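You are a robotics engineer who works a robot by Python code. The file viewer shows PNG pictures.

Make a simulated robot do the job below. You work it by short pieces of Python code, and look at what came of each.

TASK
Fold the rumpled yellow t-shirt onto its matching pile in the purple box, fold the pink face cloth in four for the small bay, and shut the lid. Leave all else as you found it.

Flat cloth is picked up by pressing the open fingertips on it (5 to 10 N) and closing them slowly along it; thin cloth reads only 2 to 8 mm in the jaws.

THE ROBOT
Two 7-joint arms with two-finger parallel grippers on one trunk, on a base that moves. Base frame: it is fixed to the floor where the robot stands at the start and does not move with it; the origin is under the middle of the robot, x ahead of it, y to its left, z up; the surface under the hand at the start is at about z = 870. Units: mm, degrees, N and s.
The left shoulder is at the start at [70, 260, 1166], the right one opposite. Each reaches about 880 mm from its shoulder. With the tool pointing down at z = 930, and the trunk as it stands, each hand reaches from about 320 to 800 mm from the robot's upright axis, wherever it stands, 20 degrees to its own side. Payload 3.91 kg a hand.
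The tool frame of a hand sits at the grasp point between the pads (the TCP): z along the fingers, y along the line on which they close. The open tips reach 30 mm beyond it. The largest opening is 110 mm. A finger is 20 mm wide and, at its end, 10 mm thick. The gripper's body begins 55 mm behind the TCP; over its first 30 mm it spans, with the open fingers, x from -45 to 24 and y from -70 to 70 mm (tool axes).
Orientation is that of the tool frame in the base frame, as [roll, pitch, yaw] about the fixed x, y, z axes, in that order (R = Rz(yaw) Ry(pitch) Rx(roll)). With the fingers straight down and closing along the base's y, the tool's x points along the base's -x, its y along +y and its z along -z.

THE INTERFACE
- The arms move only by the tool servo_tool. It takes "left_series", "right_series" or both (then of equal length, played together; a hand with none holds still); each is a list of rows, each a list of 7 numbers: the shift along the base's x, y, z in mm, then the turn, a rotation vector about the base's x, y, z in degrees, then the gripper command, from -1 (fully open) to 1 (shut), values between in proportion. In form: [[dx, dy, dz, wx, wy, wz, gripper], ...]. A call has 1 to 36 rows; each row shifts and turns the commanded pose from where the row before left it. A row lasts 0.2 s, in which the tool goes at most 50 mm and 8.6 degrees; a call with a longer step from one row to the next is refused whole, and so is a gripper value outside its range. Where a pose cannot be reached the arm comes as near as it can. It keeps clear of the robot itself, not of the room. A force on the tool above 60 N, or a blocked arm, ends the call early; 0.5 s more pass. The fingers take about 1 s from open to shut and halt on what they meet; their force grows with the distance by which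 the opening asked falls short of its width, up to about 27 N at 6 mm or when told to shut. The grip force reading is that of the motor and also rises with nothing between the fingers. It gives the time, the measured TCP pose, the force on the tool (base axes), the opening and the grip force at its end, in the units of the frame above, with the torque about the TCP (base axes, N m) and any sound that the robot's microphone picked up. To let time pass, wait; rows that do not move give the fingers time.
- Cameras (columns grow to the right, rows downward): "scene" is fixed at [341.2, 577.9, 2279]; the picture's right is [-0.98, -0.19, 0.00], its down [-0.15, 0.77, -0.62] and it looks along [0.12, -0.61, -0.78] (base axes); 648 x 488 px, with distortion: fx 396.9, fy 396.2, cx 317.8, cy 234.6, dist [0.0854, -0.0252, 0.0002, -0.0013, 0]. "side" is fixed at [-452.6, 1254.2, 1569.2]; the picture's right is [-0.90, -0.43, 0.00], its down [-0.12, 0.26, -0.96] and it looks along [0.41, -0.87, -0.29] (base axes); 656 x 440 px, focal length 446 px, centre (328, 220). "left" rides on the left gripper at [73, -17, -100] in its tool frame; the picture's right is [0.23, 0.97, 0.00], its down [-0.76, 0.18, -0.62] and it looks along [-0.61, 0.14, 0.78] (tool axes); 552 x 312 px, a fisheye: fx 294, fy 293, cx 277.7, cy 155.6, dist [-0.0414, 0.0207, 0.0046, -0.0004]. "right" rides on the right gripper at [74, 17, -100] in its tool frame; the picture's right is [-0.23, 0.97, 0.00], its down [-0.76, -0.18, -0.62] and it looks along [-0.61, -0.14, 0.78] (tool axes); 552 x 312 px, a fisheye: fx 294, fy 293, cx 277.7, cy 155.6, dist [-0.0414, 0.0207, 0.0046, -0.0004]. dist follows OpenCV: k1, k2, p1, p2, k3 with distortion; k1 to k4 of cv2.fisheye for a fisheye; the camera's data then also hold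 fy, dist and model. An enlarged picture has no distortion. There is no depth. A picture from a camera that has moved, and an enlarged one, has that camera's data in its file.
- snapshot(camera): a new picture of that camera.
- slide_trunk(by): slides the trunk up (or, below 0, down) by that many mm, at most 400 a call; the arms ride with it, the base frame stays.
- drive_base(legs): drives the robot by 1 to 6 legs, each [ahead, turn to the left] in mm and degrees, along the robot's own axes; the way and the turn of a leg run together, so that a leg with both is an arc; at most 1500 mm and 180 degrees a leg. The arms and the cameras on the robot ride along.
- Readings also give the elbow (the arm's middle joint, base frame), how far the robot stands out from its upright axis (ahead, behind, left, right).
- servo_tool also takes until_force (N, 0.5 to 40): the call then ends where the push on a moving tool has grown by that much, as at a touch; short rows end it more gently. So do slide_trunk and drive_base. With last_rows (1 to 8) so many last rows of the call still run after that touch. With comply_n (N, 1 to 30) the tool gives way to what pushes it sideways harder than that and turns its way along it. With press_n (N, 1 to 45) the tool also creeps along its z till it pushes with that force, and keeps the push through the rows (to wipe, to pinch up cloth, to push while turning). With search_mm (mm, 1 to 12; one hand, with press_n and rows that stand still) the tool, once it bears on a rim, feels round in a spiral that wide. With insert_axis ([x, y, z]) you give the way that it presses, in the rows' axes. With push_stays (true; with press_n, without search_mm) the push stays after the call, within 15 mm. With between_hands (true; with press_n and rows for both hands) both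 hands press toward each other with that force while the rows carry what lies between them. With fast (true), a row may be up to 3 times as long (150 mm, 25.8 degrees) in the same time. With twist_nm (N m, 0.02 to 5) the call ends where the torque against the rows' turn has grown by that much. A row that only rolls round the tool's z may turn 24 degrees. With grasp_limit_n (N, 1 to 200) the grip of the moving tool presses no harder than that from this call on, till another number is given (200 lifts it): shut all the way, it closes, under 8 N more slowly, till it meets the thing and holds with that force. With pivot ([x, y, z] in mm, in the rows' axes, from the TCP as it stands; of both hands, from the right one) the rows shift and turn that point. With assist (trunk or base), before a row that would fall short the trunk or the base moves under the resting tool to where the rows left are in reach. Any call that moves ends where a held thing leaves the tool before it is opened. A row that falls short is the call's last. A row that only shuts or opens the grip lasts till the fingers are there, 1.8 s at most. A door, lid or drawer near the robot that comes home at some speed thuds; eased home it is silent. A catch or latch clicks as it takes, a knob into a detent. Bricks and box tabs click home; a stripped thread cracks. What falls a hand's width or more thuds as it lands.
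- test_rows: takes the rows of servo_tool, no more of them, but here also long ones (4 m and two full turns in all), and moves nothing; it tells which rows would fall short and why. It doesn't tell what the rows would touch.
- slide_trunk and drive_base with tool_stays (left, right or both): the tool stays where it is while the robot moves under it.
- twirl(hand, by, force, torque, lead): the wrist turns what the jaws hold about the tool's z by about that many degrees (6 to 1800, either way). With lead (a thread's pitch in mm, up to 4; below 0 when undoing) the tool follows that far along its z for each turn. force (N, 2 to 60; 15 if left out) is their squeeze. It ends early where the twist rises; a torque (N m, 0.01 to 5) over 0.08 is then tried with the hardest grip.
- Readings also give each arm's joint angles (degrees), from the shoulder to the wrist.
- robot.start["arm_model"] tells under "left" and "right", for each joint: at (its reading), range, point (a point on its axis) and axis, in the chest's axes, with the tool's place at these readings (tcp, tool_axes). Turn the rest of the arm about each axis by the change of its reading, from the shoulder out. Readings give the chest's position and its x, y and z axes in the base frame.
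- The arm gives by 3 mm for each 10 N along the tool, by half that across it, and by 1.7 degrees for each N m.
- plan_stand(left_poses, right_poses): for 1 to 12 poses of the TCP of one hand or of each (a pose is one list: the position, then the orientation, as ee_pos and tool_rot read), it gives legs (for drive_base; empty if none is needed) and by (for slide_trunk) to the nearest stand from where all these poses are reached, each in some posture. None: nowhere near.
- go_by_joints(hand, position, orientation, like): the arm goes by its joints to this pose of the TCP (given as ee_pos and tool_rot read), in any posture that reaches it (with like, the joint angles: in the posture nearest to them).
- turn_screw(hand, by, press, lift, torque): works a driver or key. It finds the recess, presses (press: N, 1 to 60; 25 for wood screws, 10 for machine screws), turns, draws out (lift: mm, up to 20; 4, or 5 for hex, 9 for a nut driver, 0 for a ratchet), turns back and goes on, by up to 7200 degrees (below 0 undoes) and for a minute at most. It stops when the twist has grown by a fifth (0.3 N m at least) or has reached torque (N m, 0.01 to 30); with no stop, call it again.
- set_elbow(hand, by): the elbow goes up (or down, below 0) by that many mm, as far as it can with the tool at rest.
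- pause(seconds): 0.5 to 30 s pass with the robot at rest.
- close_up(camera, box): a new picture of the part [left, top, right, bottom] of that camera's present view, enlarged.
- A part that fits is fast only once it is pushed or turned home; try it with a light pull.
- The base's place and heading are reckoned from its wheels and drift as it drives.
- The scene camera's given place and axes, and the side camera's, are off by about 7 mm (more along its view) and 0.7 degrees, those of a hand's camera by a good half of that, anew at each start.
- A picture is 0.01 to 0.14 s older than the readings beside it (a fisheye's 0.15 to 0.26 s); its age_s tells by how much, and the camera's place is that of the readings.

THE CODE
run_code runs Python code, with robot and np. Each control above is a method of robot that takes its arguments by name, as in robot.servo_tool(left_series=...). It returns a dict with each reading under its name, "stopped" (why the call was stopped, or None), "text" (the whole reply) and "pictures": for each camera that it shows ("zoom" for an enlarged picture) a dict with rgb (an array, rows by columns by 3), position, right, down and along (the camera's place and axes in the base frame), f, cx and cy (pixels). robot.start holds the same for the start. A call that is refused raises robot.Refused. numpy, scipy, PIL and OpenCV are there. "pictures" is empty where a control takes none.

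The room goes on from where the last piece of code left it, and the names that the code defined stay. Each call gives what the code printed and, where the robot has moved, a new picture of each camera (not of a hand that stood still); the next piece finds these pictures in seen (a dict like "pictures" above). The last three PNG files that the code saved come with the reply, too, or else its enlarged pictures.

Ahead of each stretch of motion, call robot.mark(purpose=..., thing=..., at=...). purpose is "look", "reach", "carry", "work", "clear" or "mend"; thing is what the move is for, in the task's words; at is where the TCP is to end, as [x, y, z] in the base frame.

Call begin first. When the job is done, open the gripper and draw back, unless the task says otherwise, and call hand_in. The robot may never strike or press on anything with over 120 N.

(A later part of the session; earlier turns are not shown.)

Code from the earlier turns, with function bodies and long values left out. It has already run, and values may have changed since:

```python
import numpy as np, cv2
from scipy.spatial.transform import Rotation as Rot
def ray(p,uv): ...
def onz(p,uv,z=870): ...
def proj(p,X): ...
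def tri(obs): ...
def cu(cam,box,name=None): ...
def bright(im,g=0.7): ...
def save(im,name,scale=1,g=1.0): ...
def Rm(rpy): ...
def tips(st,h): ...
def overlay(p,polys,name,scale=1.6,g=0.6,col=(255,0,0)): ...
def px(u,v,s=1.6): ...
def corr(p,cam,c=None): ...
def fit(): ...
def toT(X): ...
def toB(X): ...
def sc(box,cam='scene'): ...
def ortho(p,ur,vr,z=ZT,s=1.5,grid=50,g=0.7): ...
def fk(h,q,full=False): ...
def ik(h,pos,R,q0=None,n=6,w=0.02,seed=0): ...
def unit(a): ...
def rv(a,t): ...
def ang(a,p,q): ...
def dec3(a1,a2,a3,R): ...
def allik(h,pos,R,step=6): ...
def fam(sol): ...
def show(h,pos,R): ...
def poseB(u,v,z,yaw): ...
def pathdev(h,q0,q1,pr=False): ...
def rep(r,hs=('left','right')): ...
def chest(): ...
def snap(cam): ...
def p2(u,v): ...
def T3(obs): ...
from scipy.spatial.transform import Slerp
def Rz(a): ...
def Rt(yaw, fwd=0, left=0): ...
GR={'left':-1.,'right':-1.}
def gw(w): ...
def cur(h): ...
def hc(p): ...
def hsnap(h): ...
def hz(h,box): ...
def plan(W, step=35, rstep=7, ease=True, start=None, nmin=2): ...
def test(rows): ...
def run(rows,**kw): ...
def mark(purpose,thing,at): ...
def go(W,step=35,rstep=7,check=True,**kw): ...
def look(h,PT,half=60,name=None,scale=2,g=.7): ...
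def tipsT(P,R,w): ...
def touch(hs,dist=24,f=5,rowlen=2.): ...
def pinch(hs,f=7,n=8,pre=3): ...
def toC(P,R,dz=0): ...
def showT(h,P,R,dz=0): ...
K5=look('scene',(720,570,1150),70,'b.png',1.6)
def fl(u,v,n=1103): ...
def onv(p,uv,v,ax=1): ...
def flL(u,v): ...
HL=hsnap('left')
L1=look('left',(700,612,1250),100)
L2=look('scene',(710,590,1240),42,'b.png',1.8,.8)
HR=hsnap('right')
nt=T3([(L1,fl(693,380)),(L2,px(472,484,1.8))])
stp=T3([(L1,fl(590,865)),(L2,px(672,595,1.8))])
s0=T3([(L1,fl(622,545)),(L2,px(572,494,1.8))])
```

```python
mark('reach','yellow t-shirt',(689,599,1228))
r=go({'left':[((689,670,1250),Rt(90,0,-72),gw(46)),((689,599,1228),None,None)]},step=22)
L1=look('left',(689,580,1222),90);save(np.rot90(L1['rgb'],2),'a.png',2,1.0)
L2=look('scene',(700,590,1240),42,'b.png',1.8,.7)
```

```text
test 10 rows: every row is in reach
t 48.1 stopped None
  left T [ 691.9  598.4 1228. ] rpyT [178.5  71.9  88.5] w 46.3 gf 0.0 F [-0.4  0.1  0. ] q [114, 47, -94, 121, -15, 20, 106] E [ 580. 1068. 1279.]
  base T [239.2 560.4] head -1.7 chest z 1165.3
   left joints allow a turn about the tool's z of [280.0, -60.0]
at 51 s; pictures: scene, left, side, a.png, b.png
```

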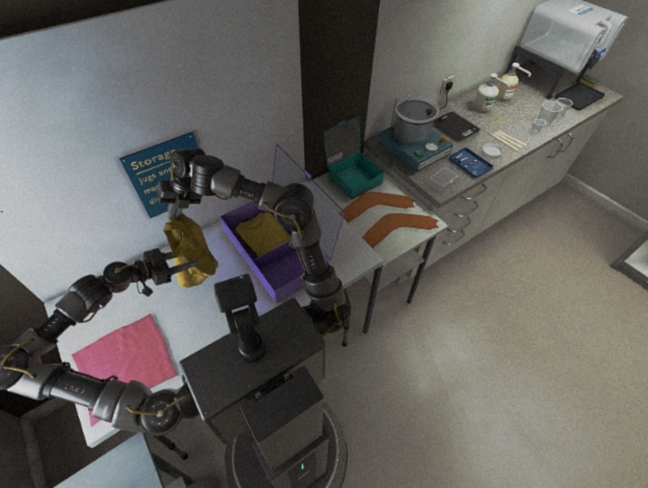

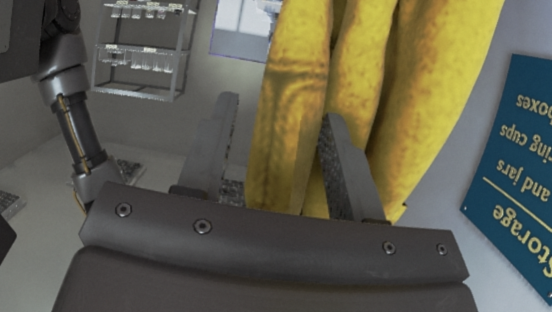

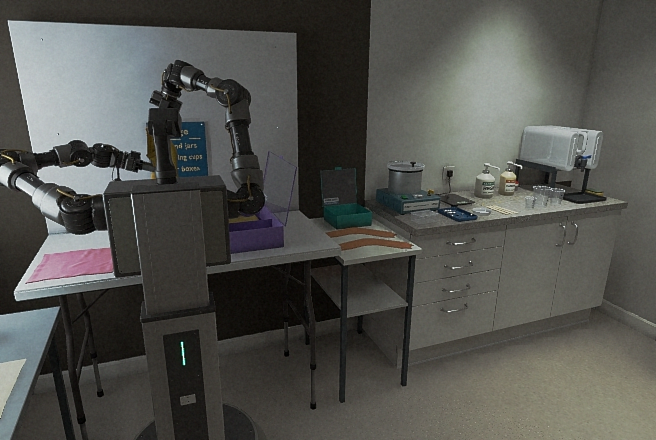

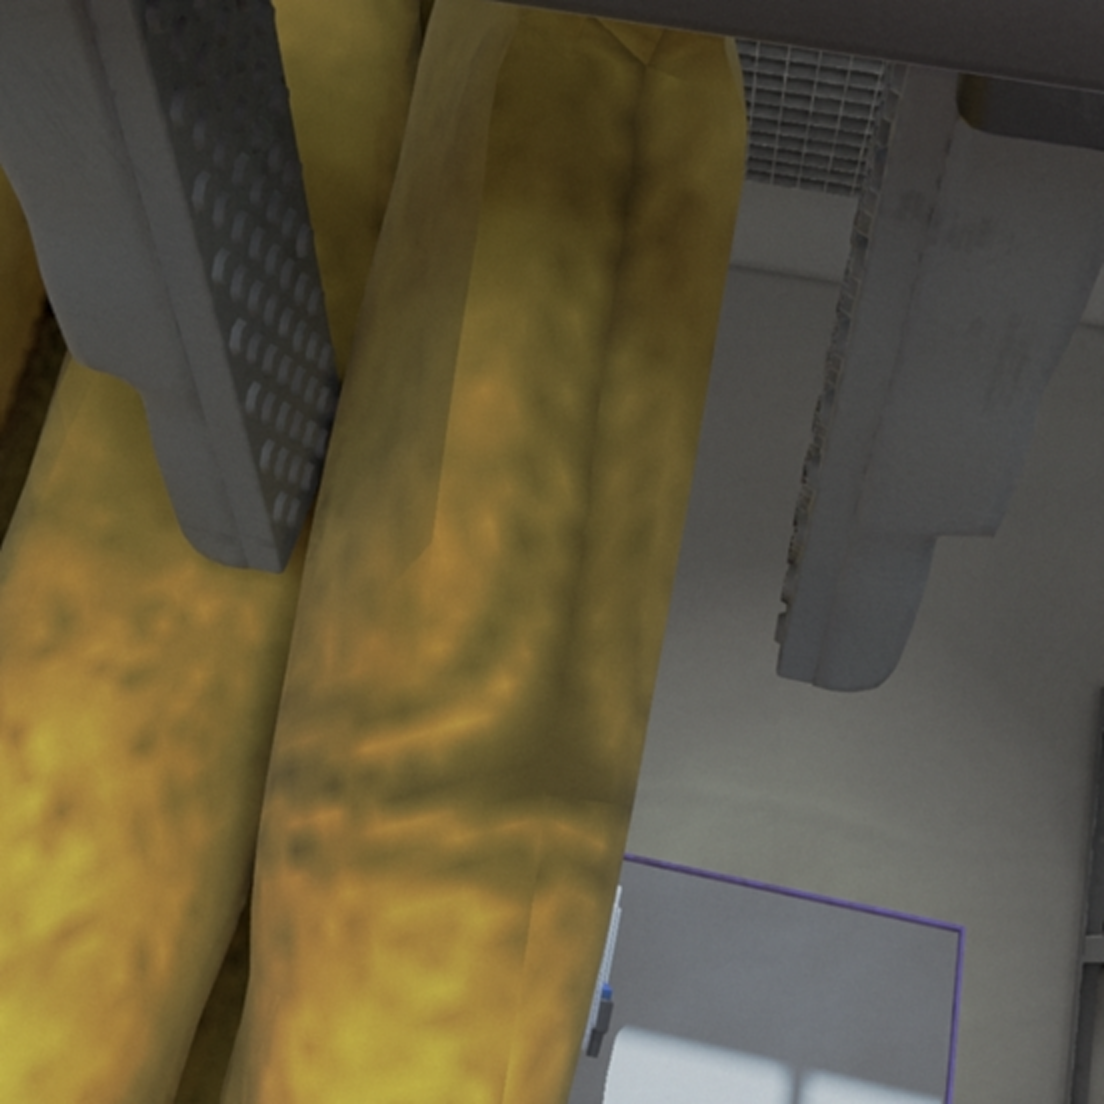

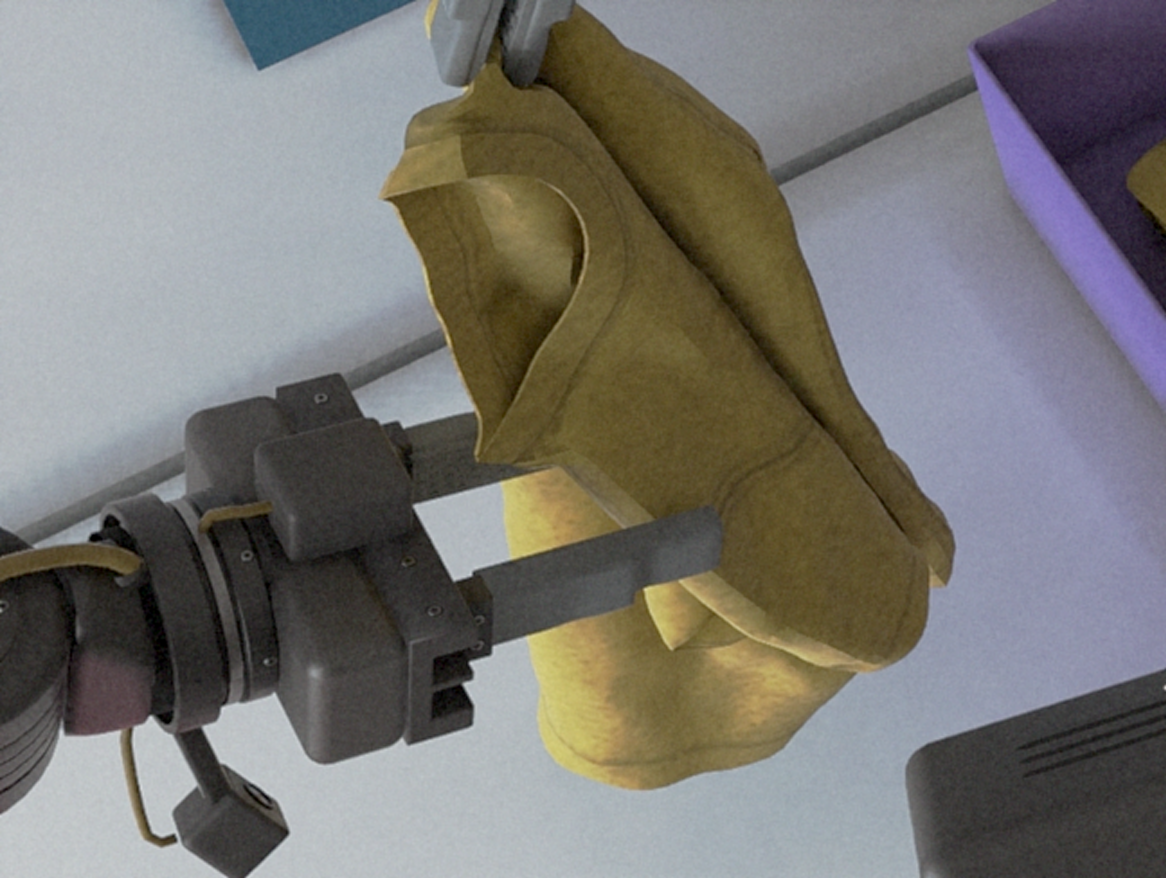

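```python
mark('work','yellow t-shirt',(686,599,1228))
rows={'left':np.array([list(toB([-0.8,0,0]))+[0,0,0,g] for g in np.linspace(GR['left'],1,6)[1:]]+[[0,0,0,0,0,0,1]]*3)}
r=run(rows)
L1=look('left',(689,580,1222),90);save(np.rot90(L1['rgb'],2),'a.png',2,1.0)
L2=look('scene',(700,590,1240),42,'b.png',1.8,.7)
for h in('left','right'):
    p,R=cur(h);print(h,p+R[:,2]*22)
```

```text
t 58.2 stopped None
  left T [ 687.9  598.5 1227.6] rpyT [178.7  72.   88.7] w 2.9 gf 13.5 F [-0.3  0.3  0.1] q [114, 47, -94, 122, -16, 20, 106] E [ 579. 1068. 1279.]
  base T [239.2 560.4] head -1.7 chest z 1165.3
   left_mean force [-0.13, 0.36, 0.12]
   right_mean force [0.06, -0.05, -1.19]
   left joints allow a turn about the tool's z of [280.0, -60.0]
left [ 685.4  577.6 1220.8]
right [ 724.1  569.9 1390.2]
at 58 s; pictures: scene, left, side, a.png, b.png
```

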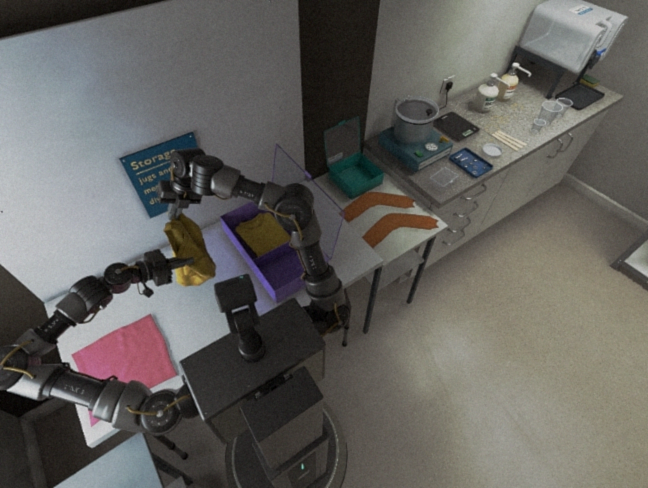

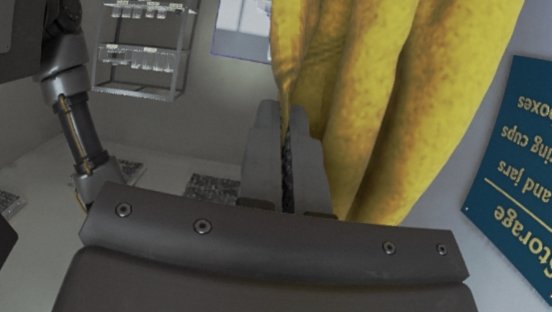

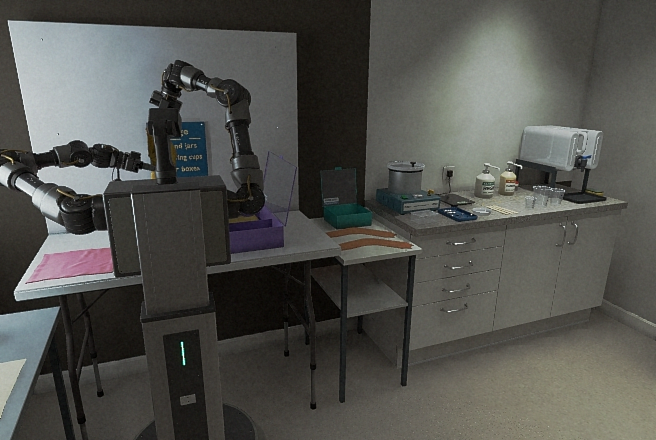

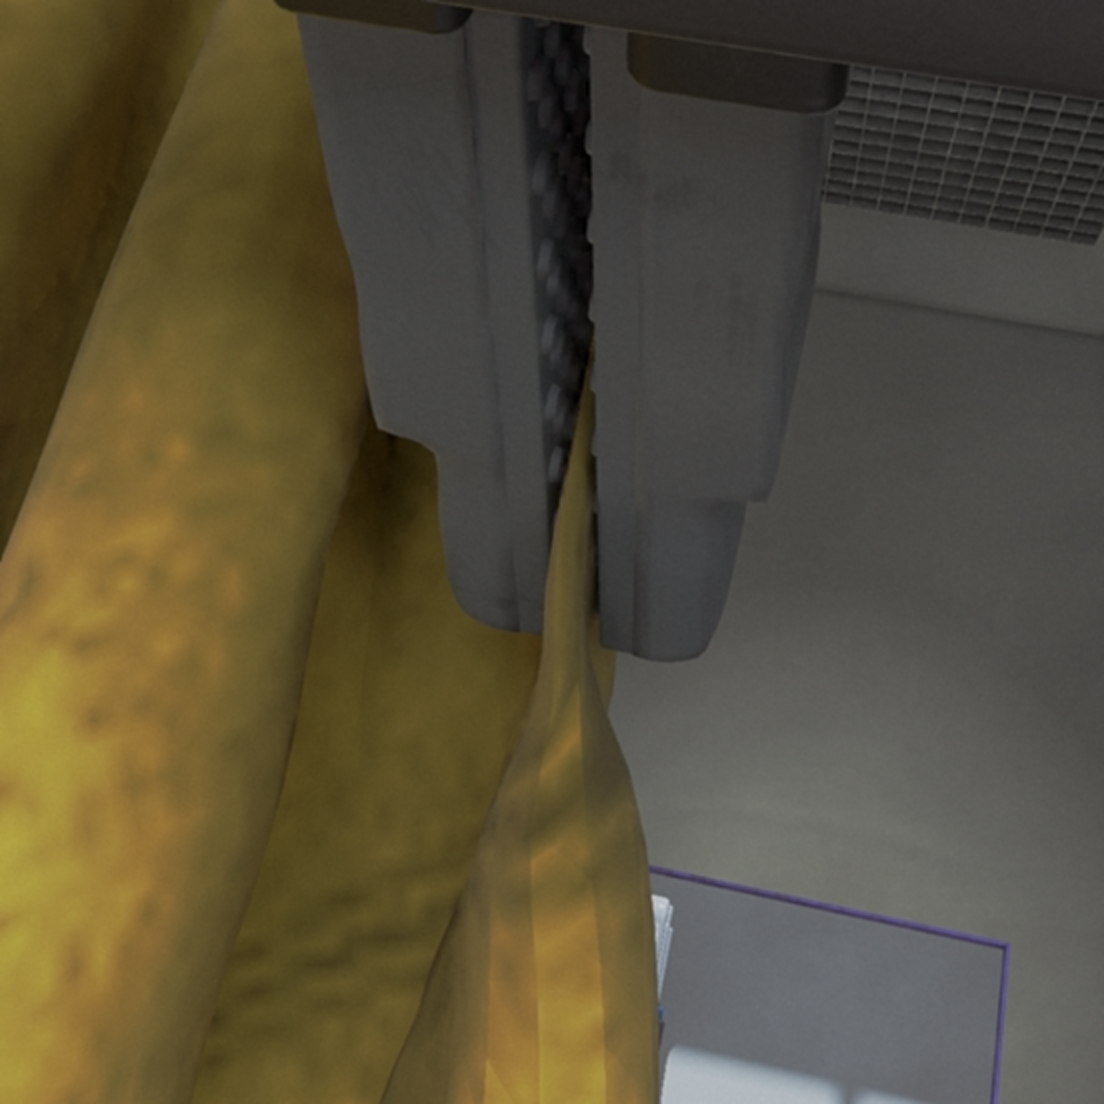

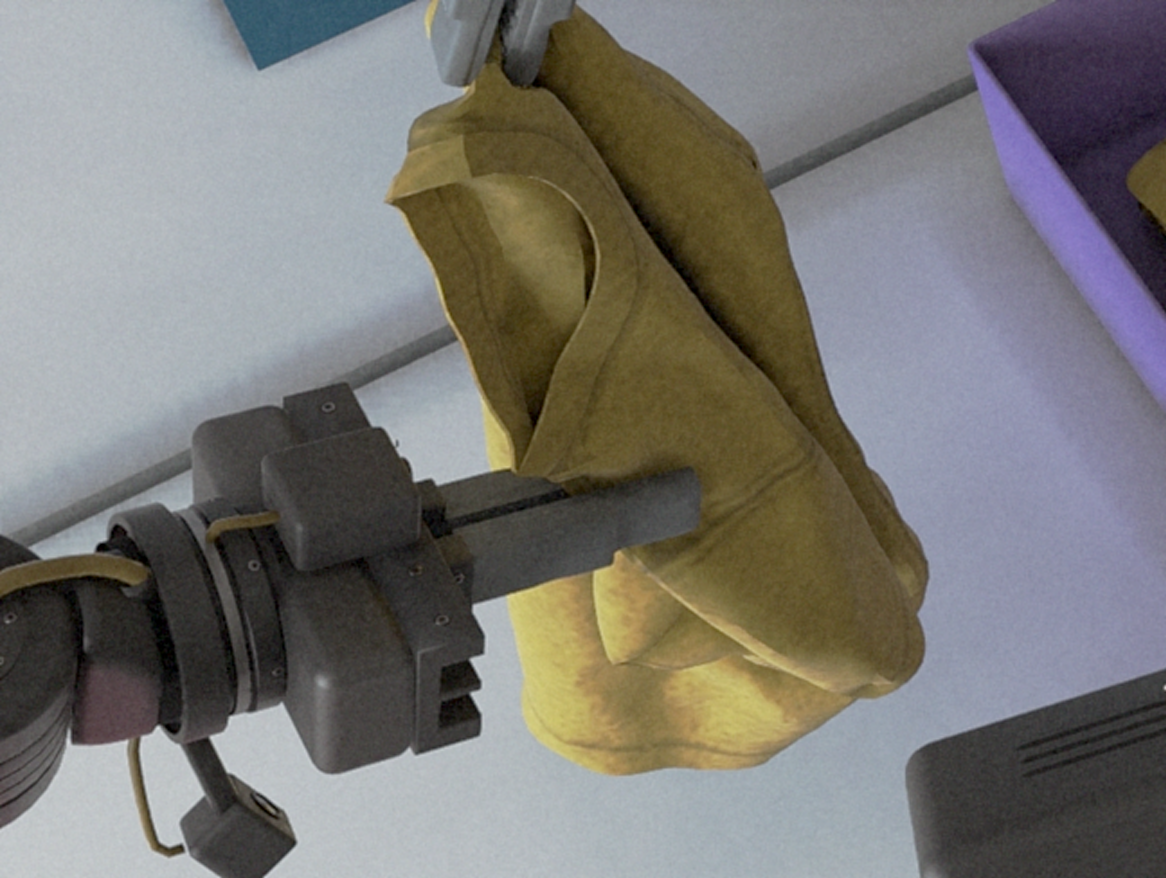

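```python
def tcp(P,R,d=22): return np.array(P,float)-R[:,2]*d
def pin(h,d=22):
    p,R=cur(h); return p+R[:,2]*d
def slerpR(A,B,t): return Slerp([0,1],Rot.from_matrix([A,B]))(t).as_matrix()
pl,pr=pin('left'),pin('right'); Rl0,Rr0=cur('left')[1],cur('right')[1]
m0=(pl+pr)/2;d0=pl-pr; m1=np.array([800,570,1320.]);d1=np.array([0,180,0.])
Rl1,Rr1=Rt(90,30,-8),Rt(-90,30,15)
W={'left':[],'right':[]}
for t in(.25,.5,.75,1):
    dd=unit((1-t)*unit(d0)+t*unit(d1))*((1-t)*np.linalg.norm(d0)+t*180-(8 if t<1 else 0)); m=m0+(m1-m0)*t
    a,b=slerpR(Rl0,Rl1,t),slerpR(Rr0,Rr1,t)
    W['left'].append((tcp(m+dd/2,a),a,1));W['right'].append((tcp(m-dd/2,b),b,1))
mark('work','yellow t-shirt',W['left'][-1][0])
r=go(W,step=20,rstep=5)
L2=look('scene',(800,570,1130),75,'a.png',1.8,.7)
save(hsnap('left')['rgb'],'b.png',2,.7)
L3=sc([110,90,240,200],'side'); save(L3['rgb'],'c.png',1.6,.7)
```

```text
test 17 rows: every row is in reach
t 62.0 stopped None
  left T [ 791.1  663.8 1338.8] rpyT [150.    7.6  87.8] w 2.9 gf 12.9 F [-0.3 -0.8 -0.3] q [154, 13, -118, 85, -66, 36, 77] E [ 494.  875. 1496.]
  right T [ 791.2  474.6 1338.5] rpyT [-148.9   14.1  -85.8] w 4.3 gf 26.6 F [-0.4  0.2 -0.4] q [150, 14, -112, 84, -61, 34, 80] E [ 495.  234. 1485.]
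  base T [239.2 560.4] head -1.7 chest z 1165.7
   left joints allow a turn about the tool's z of [260.0, -100.0]
   right joints allow a turn about the tool's z of [100.0, -270.0]
at 63 s; pictures: scene, right, left, side, a.png, b.png, c.png
```

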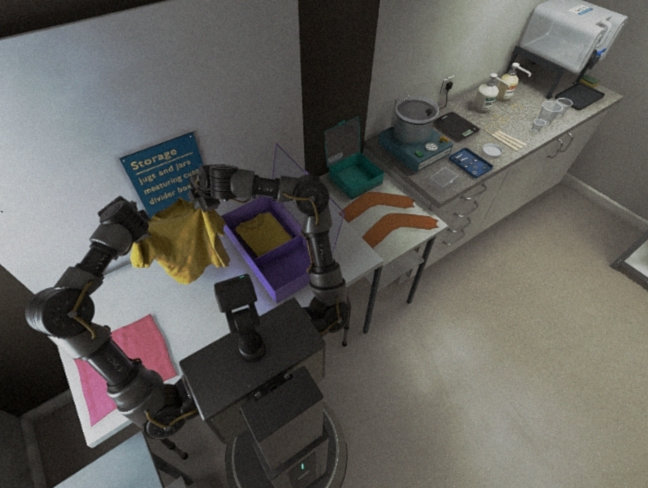

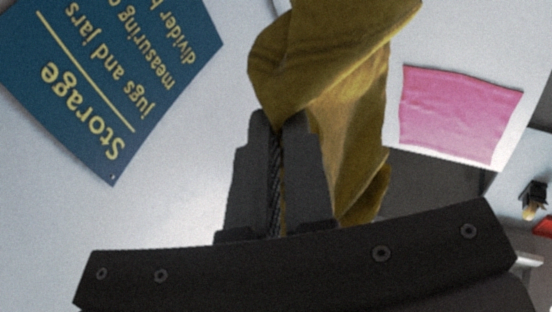

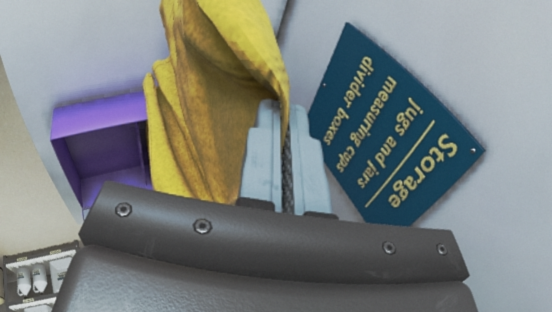

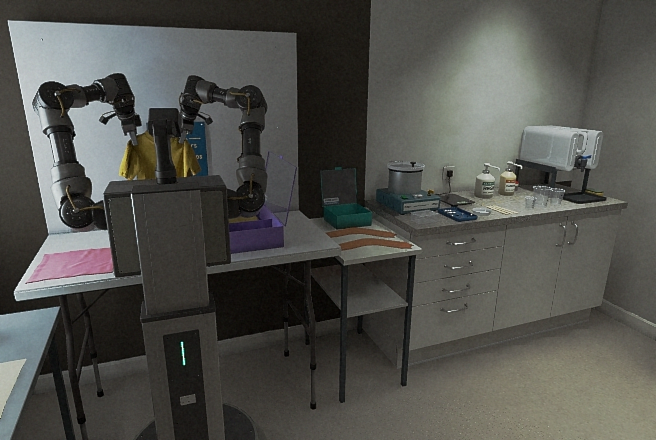

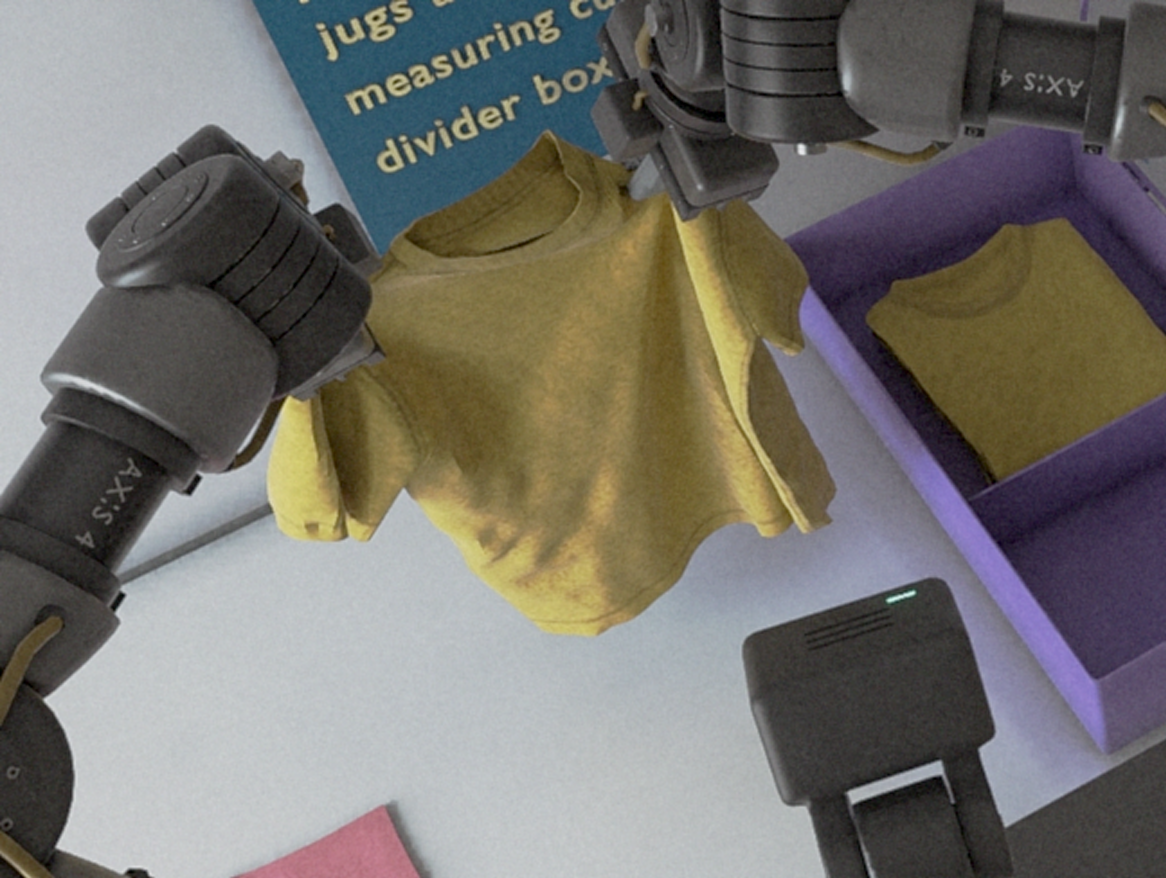

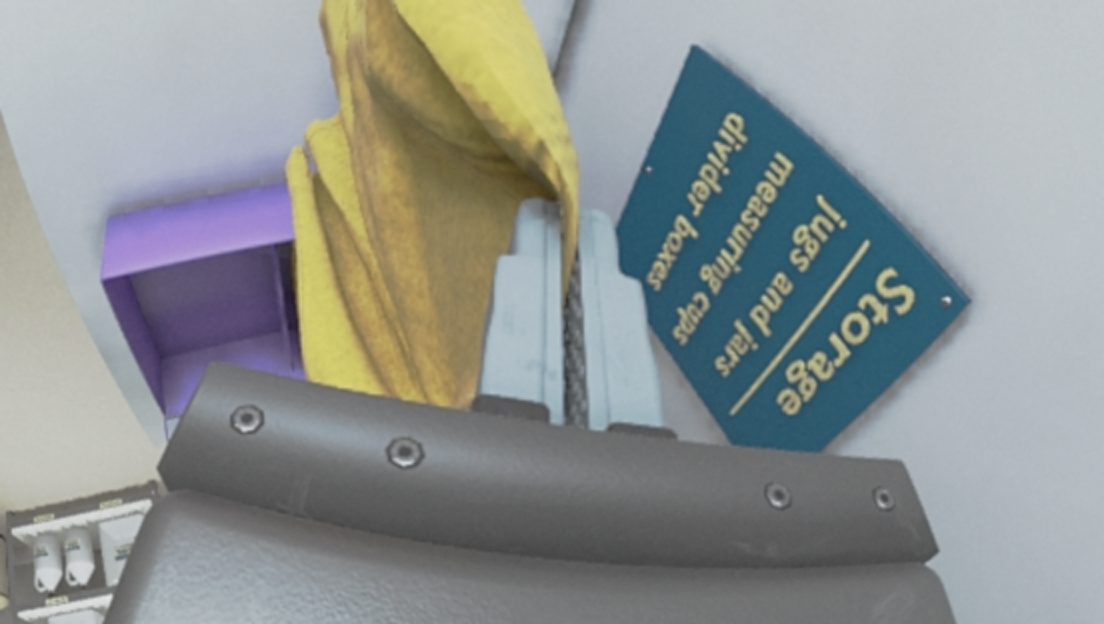

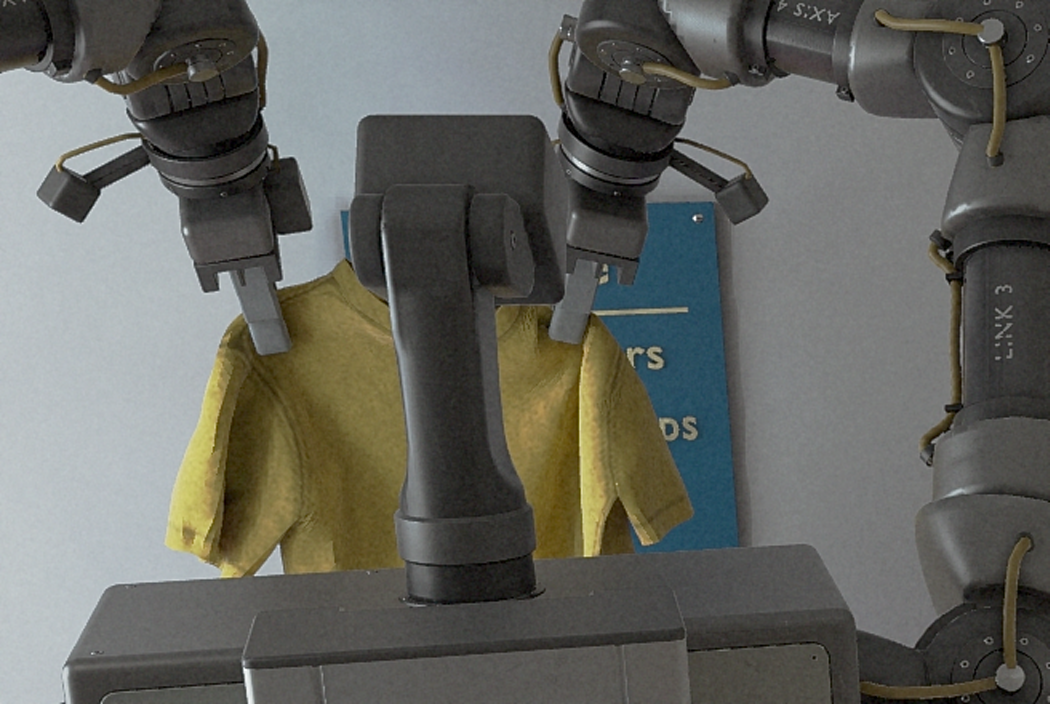

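```python
HL=hsnap('left');HR=hsnap('right')
def q18(u,v): return px(u,v,1.8)
print('hem R fold',T3([(L2,q18(808,532)),(HL,p2(295,147))]))
print('hem pts on u=790',onv(L2,[q18(545,630),q18(600,634),q18(690,570),q18(740,523),q18(835,495)],790,0))
print('cuffL',T3([(L2,q18(285,535)),(L3,px(168,545))]),T3([(L2,q18(365,541)),(L3,px(222,577))]))
print('cuffR',T3([(L2,q18(793,353)),(L3,px(645,545))]),T3([(L2,q18(808,283)),(L3,px(692,512))]))
print('armpitL',T3([(L2,q18(406,488)),(L3,px(282,540))]),'armpitR',T3([(L2,q18(762,338)),(L3,px(618,497))]))
print('neckL',T3([(L2,q18(398,238)),(L3,px(345,260))]))
save(HR['rgb'],'a.png',2,.6)
for u,z,f in((960,1260,40),(1000,1260,45),(900,1100,45),(800,960,45),(700,900,30),(600,900,10),(570,900,0),(540,900,0)):
    showT('left',tcp((u,665,z),Rt(90,f,-8)),Rt(90,f,-8))
```

```text
hem R fold (array([778.5, 459.9, 962.5]), [2.6, 2.6])
hem pts on u=790 [[790.  636.  988.1]
 [790.  606.7 956.1]
 [790.  538.  973.5]
 [790.  496.8 994.7]
 [790.  430.9 973.5]]
cuffL (array([ 784.8,  734.6, 1188.3]), [0.6, 0.6]) (array([ 772.1,  702.3, 1168. ]), [1.9, 1.9])
cuffR (array([ 751.1,  441.7, 1175.9]), [2.6, 2.6]) (array([ 784.7,  409.7, 1189.2]), [0.1, 0.1])
armpitL (array([ 777.1,  667. , 1188.5]), [0.5, 0.5]) armpitR (array([ 743.3,  457.6, 1210.3]), [1.8, 1.8])
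neckL (array([ 782.6,  610.8, 1364.1]), [0.9, 0.9])
left [ 945.9  667.8 1276.7] [0.64, -0.13, -0.76] 0  | Adn sw7..115 mg6 q[93, -7, 7, 57, -10, -109, -76] Ez1217 | Aup sw121..175 mg24 q[134, 4, -120, 57, -60, 23, 62] Ez1419
left [ 984.5  667.8 1275.4] [0.7, -0.13, -0.7] 0  | Adn sw11..125 mg18 q[95, -4, 2, 47, 16, -97, -100] Ez1232 | Aup sw131..179 mg24 q[130, 1, -120, 47, -58, 20, 57] Ez1396
left [ 884.5  667.8 1115.4] [0.7, -0.13, -0.7] 0  | Adn sw105..171 mg27 q[128, 13, -120, 101, -53, -12, 89] Ez1384
left [784.5 667.8 975.4] [0.7, -0.13, -0.7] 0  | Adn sw-11..175 mg18 q[117, 8, -126, 126, -62, -39, 117] Ez1321
left [689.  667.9 918.8] [0.5, -0.13, -0.86] 0  | Adn sw123..177 mg7 q[111, 7, -121, 137, -68, -34, 128] Ez1285
left [596.2 668.  921.5] [0.17, -0.14, -0.98] 0 
left [570.  668.1 921.8] [0.0, -0.14, -0.99] 0  | Adn sw-176..178 mg0 q[115, 6, -118, 144, -49, -9, 131] Ez1313
left [540.  668.1 921.8] [0.0, -0.14, -0.99] 0
at 63 s; pictures: a.png
```

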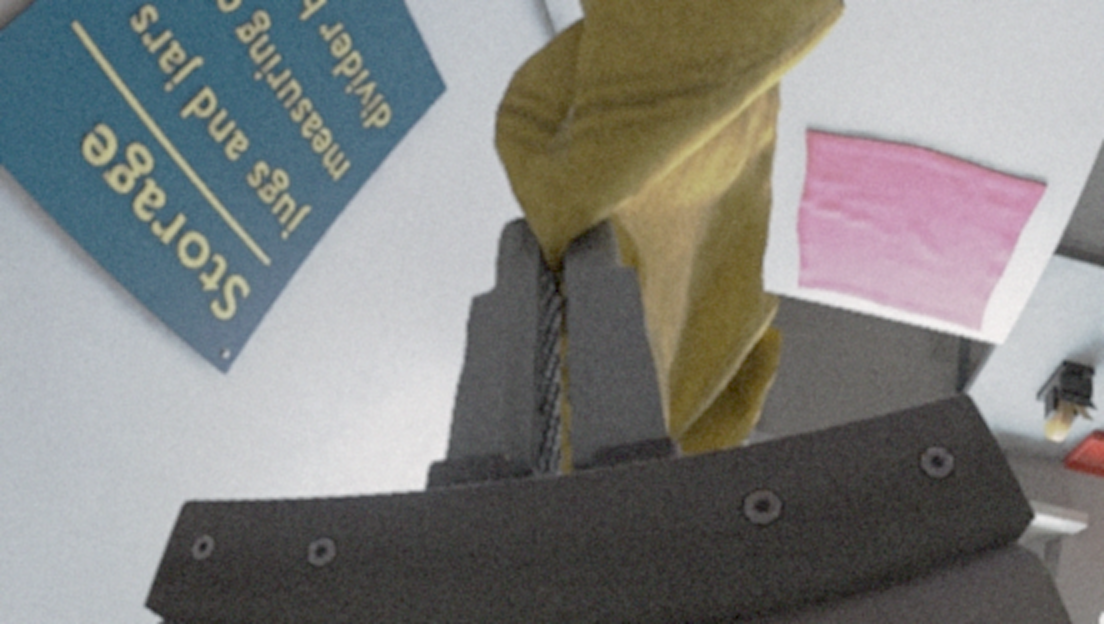

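```python
vm=607;hw=94
path=[(930,1295,38),(1005,1255,45),(985,1205,45),(900,1125,43),(800,1030,36),(705,942,22),(650,903,12),(618,890,6)]
W={'left':[],'right':[]}
for i,(u,z,f) in enumerate(path):
    k=min(1,(i+1)/2); v=570+(vm-570)*k
    a,b=Rt(90,f,-6),Rt(-90,f,12)
    W['left'].append((tcp((u,v+hw,z),a),a,1));W['right'].append((tcp((u,v-hw,z),b),b,1))
rows=plan(W,step=26,rstep=5)
if test(rows):
    mark('work','yellow t-shirt',W['left'][-1][0])
    r=run(rows)
    L2=sc([100,215,290,385]);save(L2['rgb'],'a.png',1.8,.7)
    save(hsnap('left')['rgb'],'b.png',2,.7);save(hsnap('right')['rgb'],'c.png',2,.7)
```

```text
test 31 rows: every row is in reach
t 70.1 stopped None
  left T [617.8 702.8 911.5] rpyT [173.7   6.1  89.8] w 2.9 gf 13.3 F [-0.  -1.4  0.1] q [116, 20, -124, 140, -53, -10, 114] E [ 655.  913. 1307.]
  right T [617.8 508.2 911.9] rpyT [-174.1   12.   -89.6] w 4.3 gf 26.4 F [0.9 1.9 2.2] q [114, 7, -120, 131, -46, -8, 116] E [ 652.  272. 1308.]
  base T [239.2 560.4] head -1.7 chest z 1165.2
   left joints allow a turn about the tool's z of [280.0, -60.0]
   right joints allow a turn about the tool's z of [50.0, -280.0]
at 71 s; pictures: scene, right, left, side, a.png, b.png, c.png
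```

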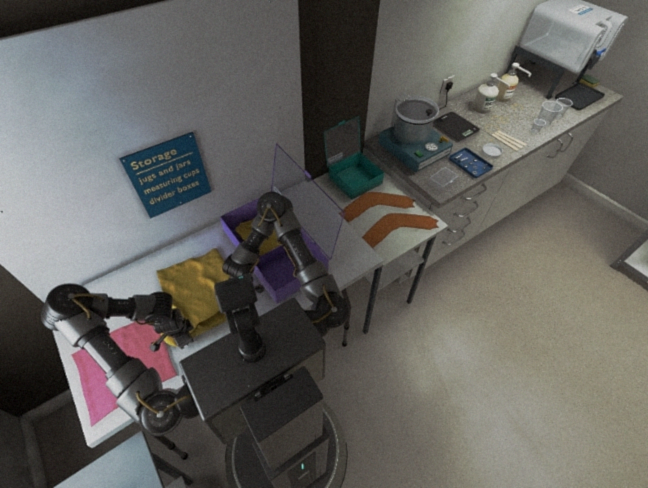

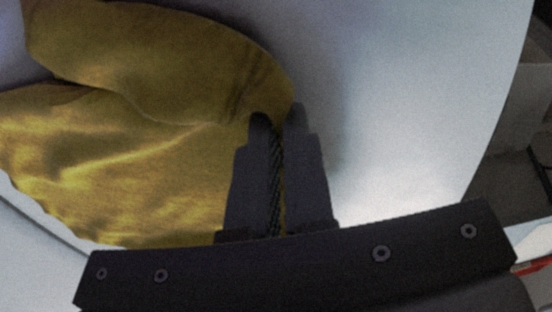

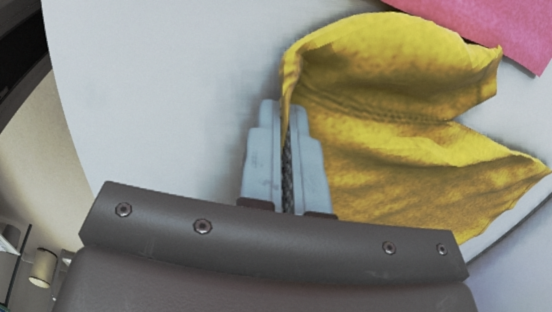

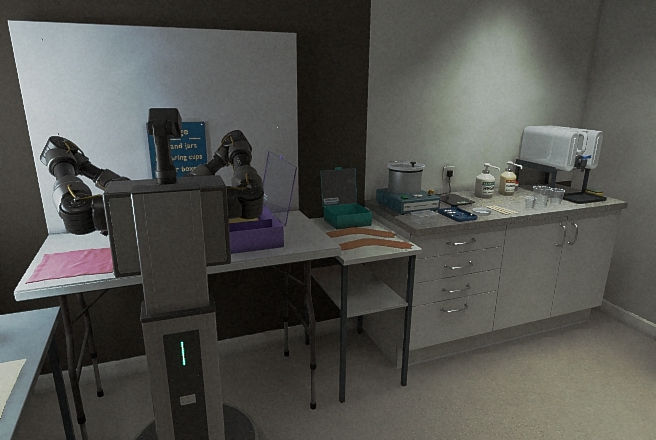

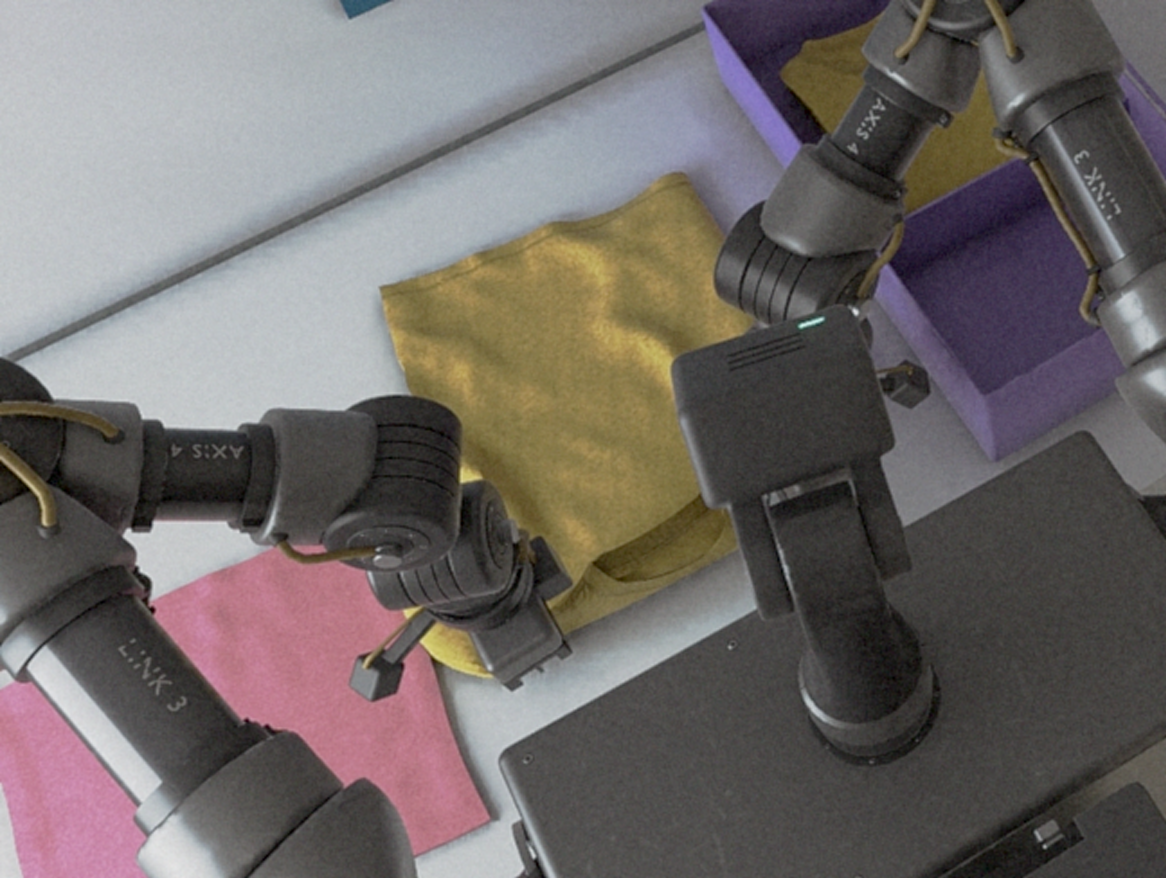

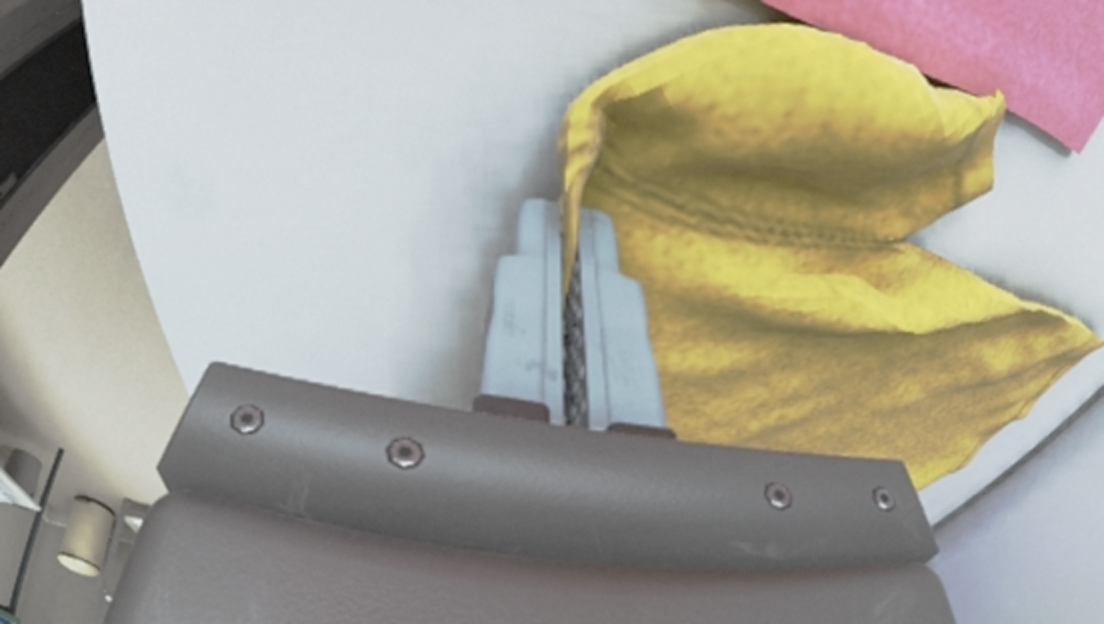

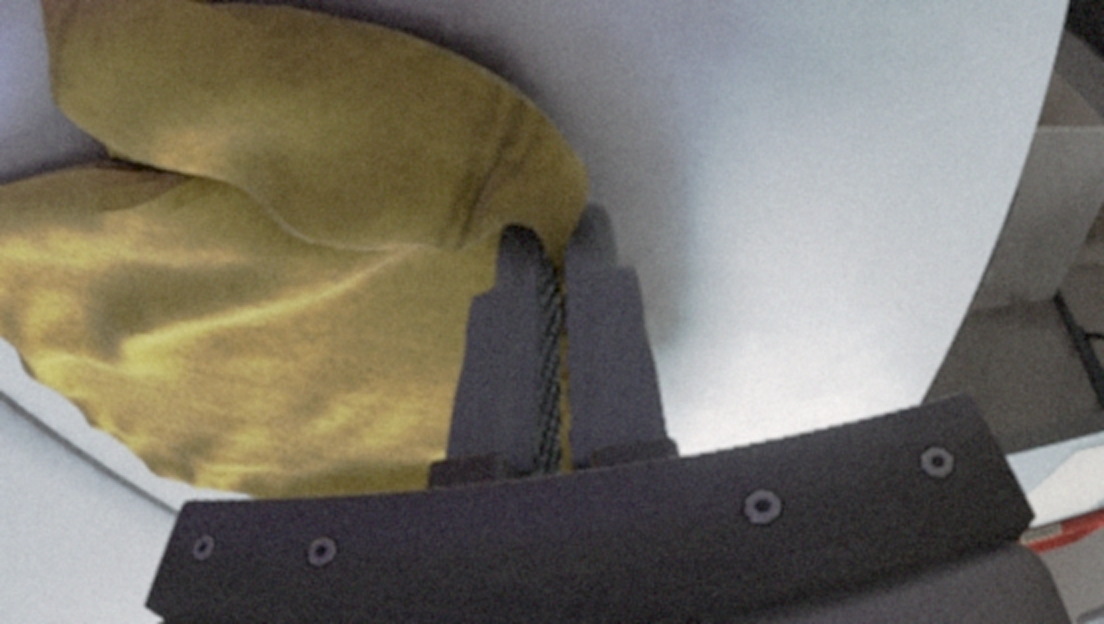

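```python
mark('clear','yellow t-shirt',(730,780,1100))
pl,Rl=cur('left');pr,Rr=cur('right')
rows={h:np.array([[0,0,1.0,0,0,0,gw(w)] for w in(15,28,34,34)]) for h in('left','right')}
r=run(rows)
pl,Rl=cur('left');pr,Rr=cur('right')
r=go({'left':[(pl+[-18,0,18],Rt(90,0,-6),None),(pl+[-20,5,70],None,None),((730,780,1100),Rt(90),gw(90))],
      'right':[(pr+[-18,0,18],Rt(-90,0,12),None),(pr+[-20,-5,70],None,None),((730,410,1100),Rt(-90),gw(90))]},step=28)
def views(ur=(540,1060),vr=(340,860),z=878,names=('a.png','b.png','c.png'),s=2):
    V={'left':hsnap('left'),'right':hsnap('right'),'scene':sc([110,215,290,375])}
    for k,n in zip(V,names): save(ortho(V[k],ur,vr,z=z,s=s),n)
    return V
V=views()
```

```text
t 71.8 stopped None
  left T [618.3 703.3 915. ] rpyT [173.6   6.1  89.8] w 34.1 gf 0.2 F [-0.3  0.1 -0.3] q [116, 20, -124, 140, -53, -10, 114] E [ 654.  913. 1310.]
  right T [618.5 508.4 915.1] rpyT [-173.9   12.   -89.5] w 33.8 gf 0.0 F [-0.1 -0.1 -0.4] q [115, 6, -121, 131, -45, -8, 116] E [ 649.  273. 1314.]
  base T [239.2 560.4] head -1.7 chest z 1166.2
   left joints allow a turn about the tool's z of [280.0, -60.0]
   right joints allow a turn about the tool's z of [50.0, -280.0]
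test 12 rows: every row is in reach
t 74.7 stopped None
  left T [ 732.   779.2 1100.8] rpyT [-179.7   -0.1   89.8] w 90.0 gf 0.0 F [-0.3  0.1  0. ] q [139, 26, -128, 109, -64, 37, 78] E [ 563.  958. 1417.]
  right T [ 731.5  409.4 1100. ] rpyT [180.    0.2 -89.8] w 89.5 gf 0.1 F [ 0.   0.  -0.2] q [137, 14, -126, 104, -57, 39, 85] E [ 565.  225. 1428.]
  base T [239.2 560.4] head -1.7 chest z 1164.8
   left joints allow a turn about the tool's z of [250.0, -90.0]
   right joints allow a turn about the tool's z of [90.0, -260.0]
at 75 s; pictures: scene, right, left, side, a.png, b.png, c.png
```

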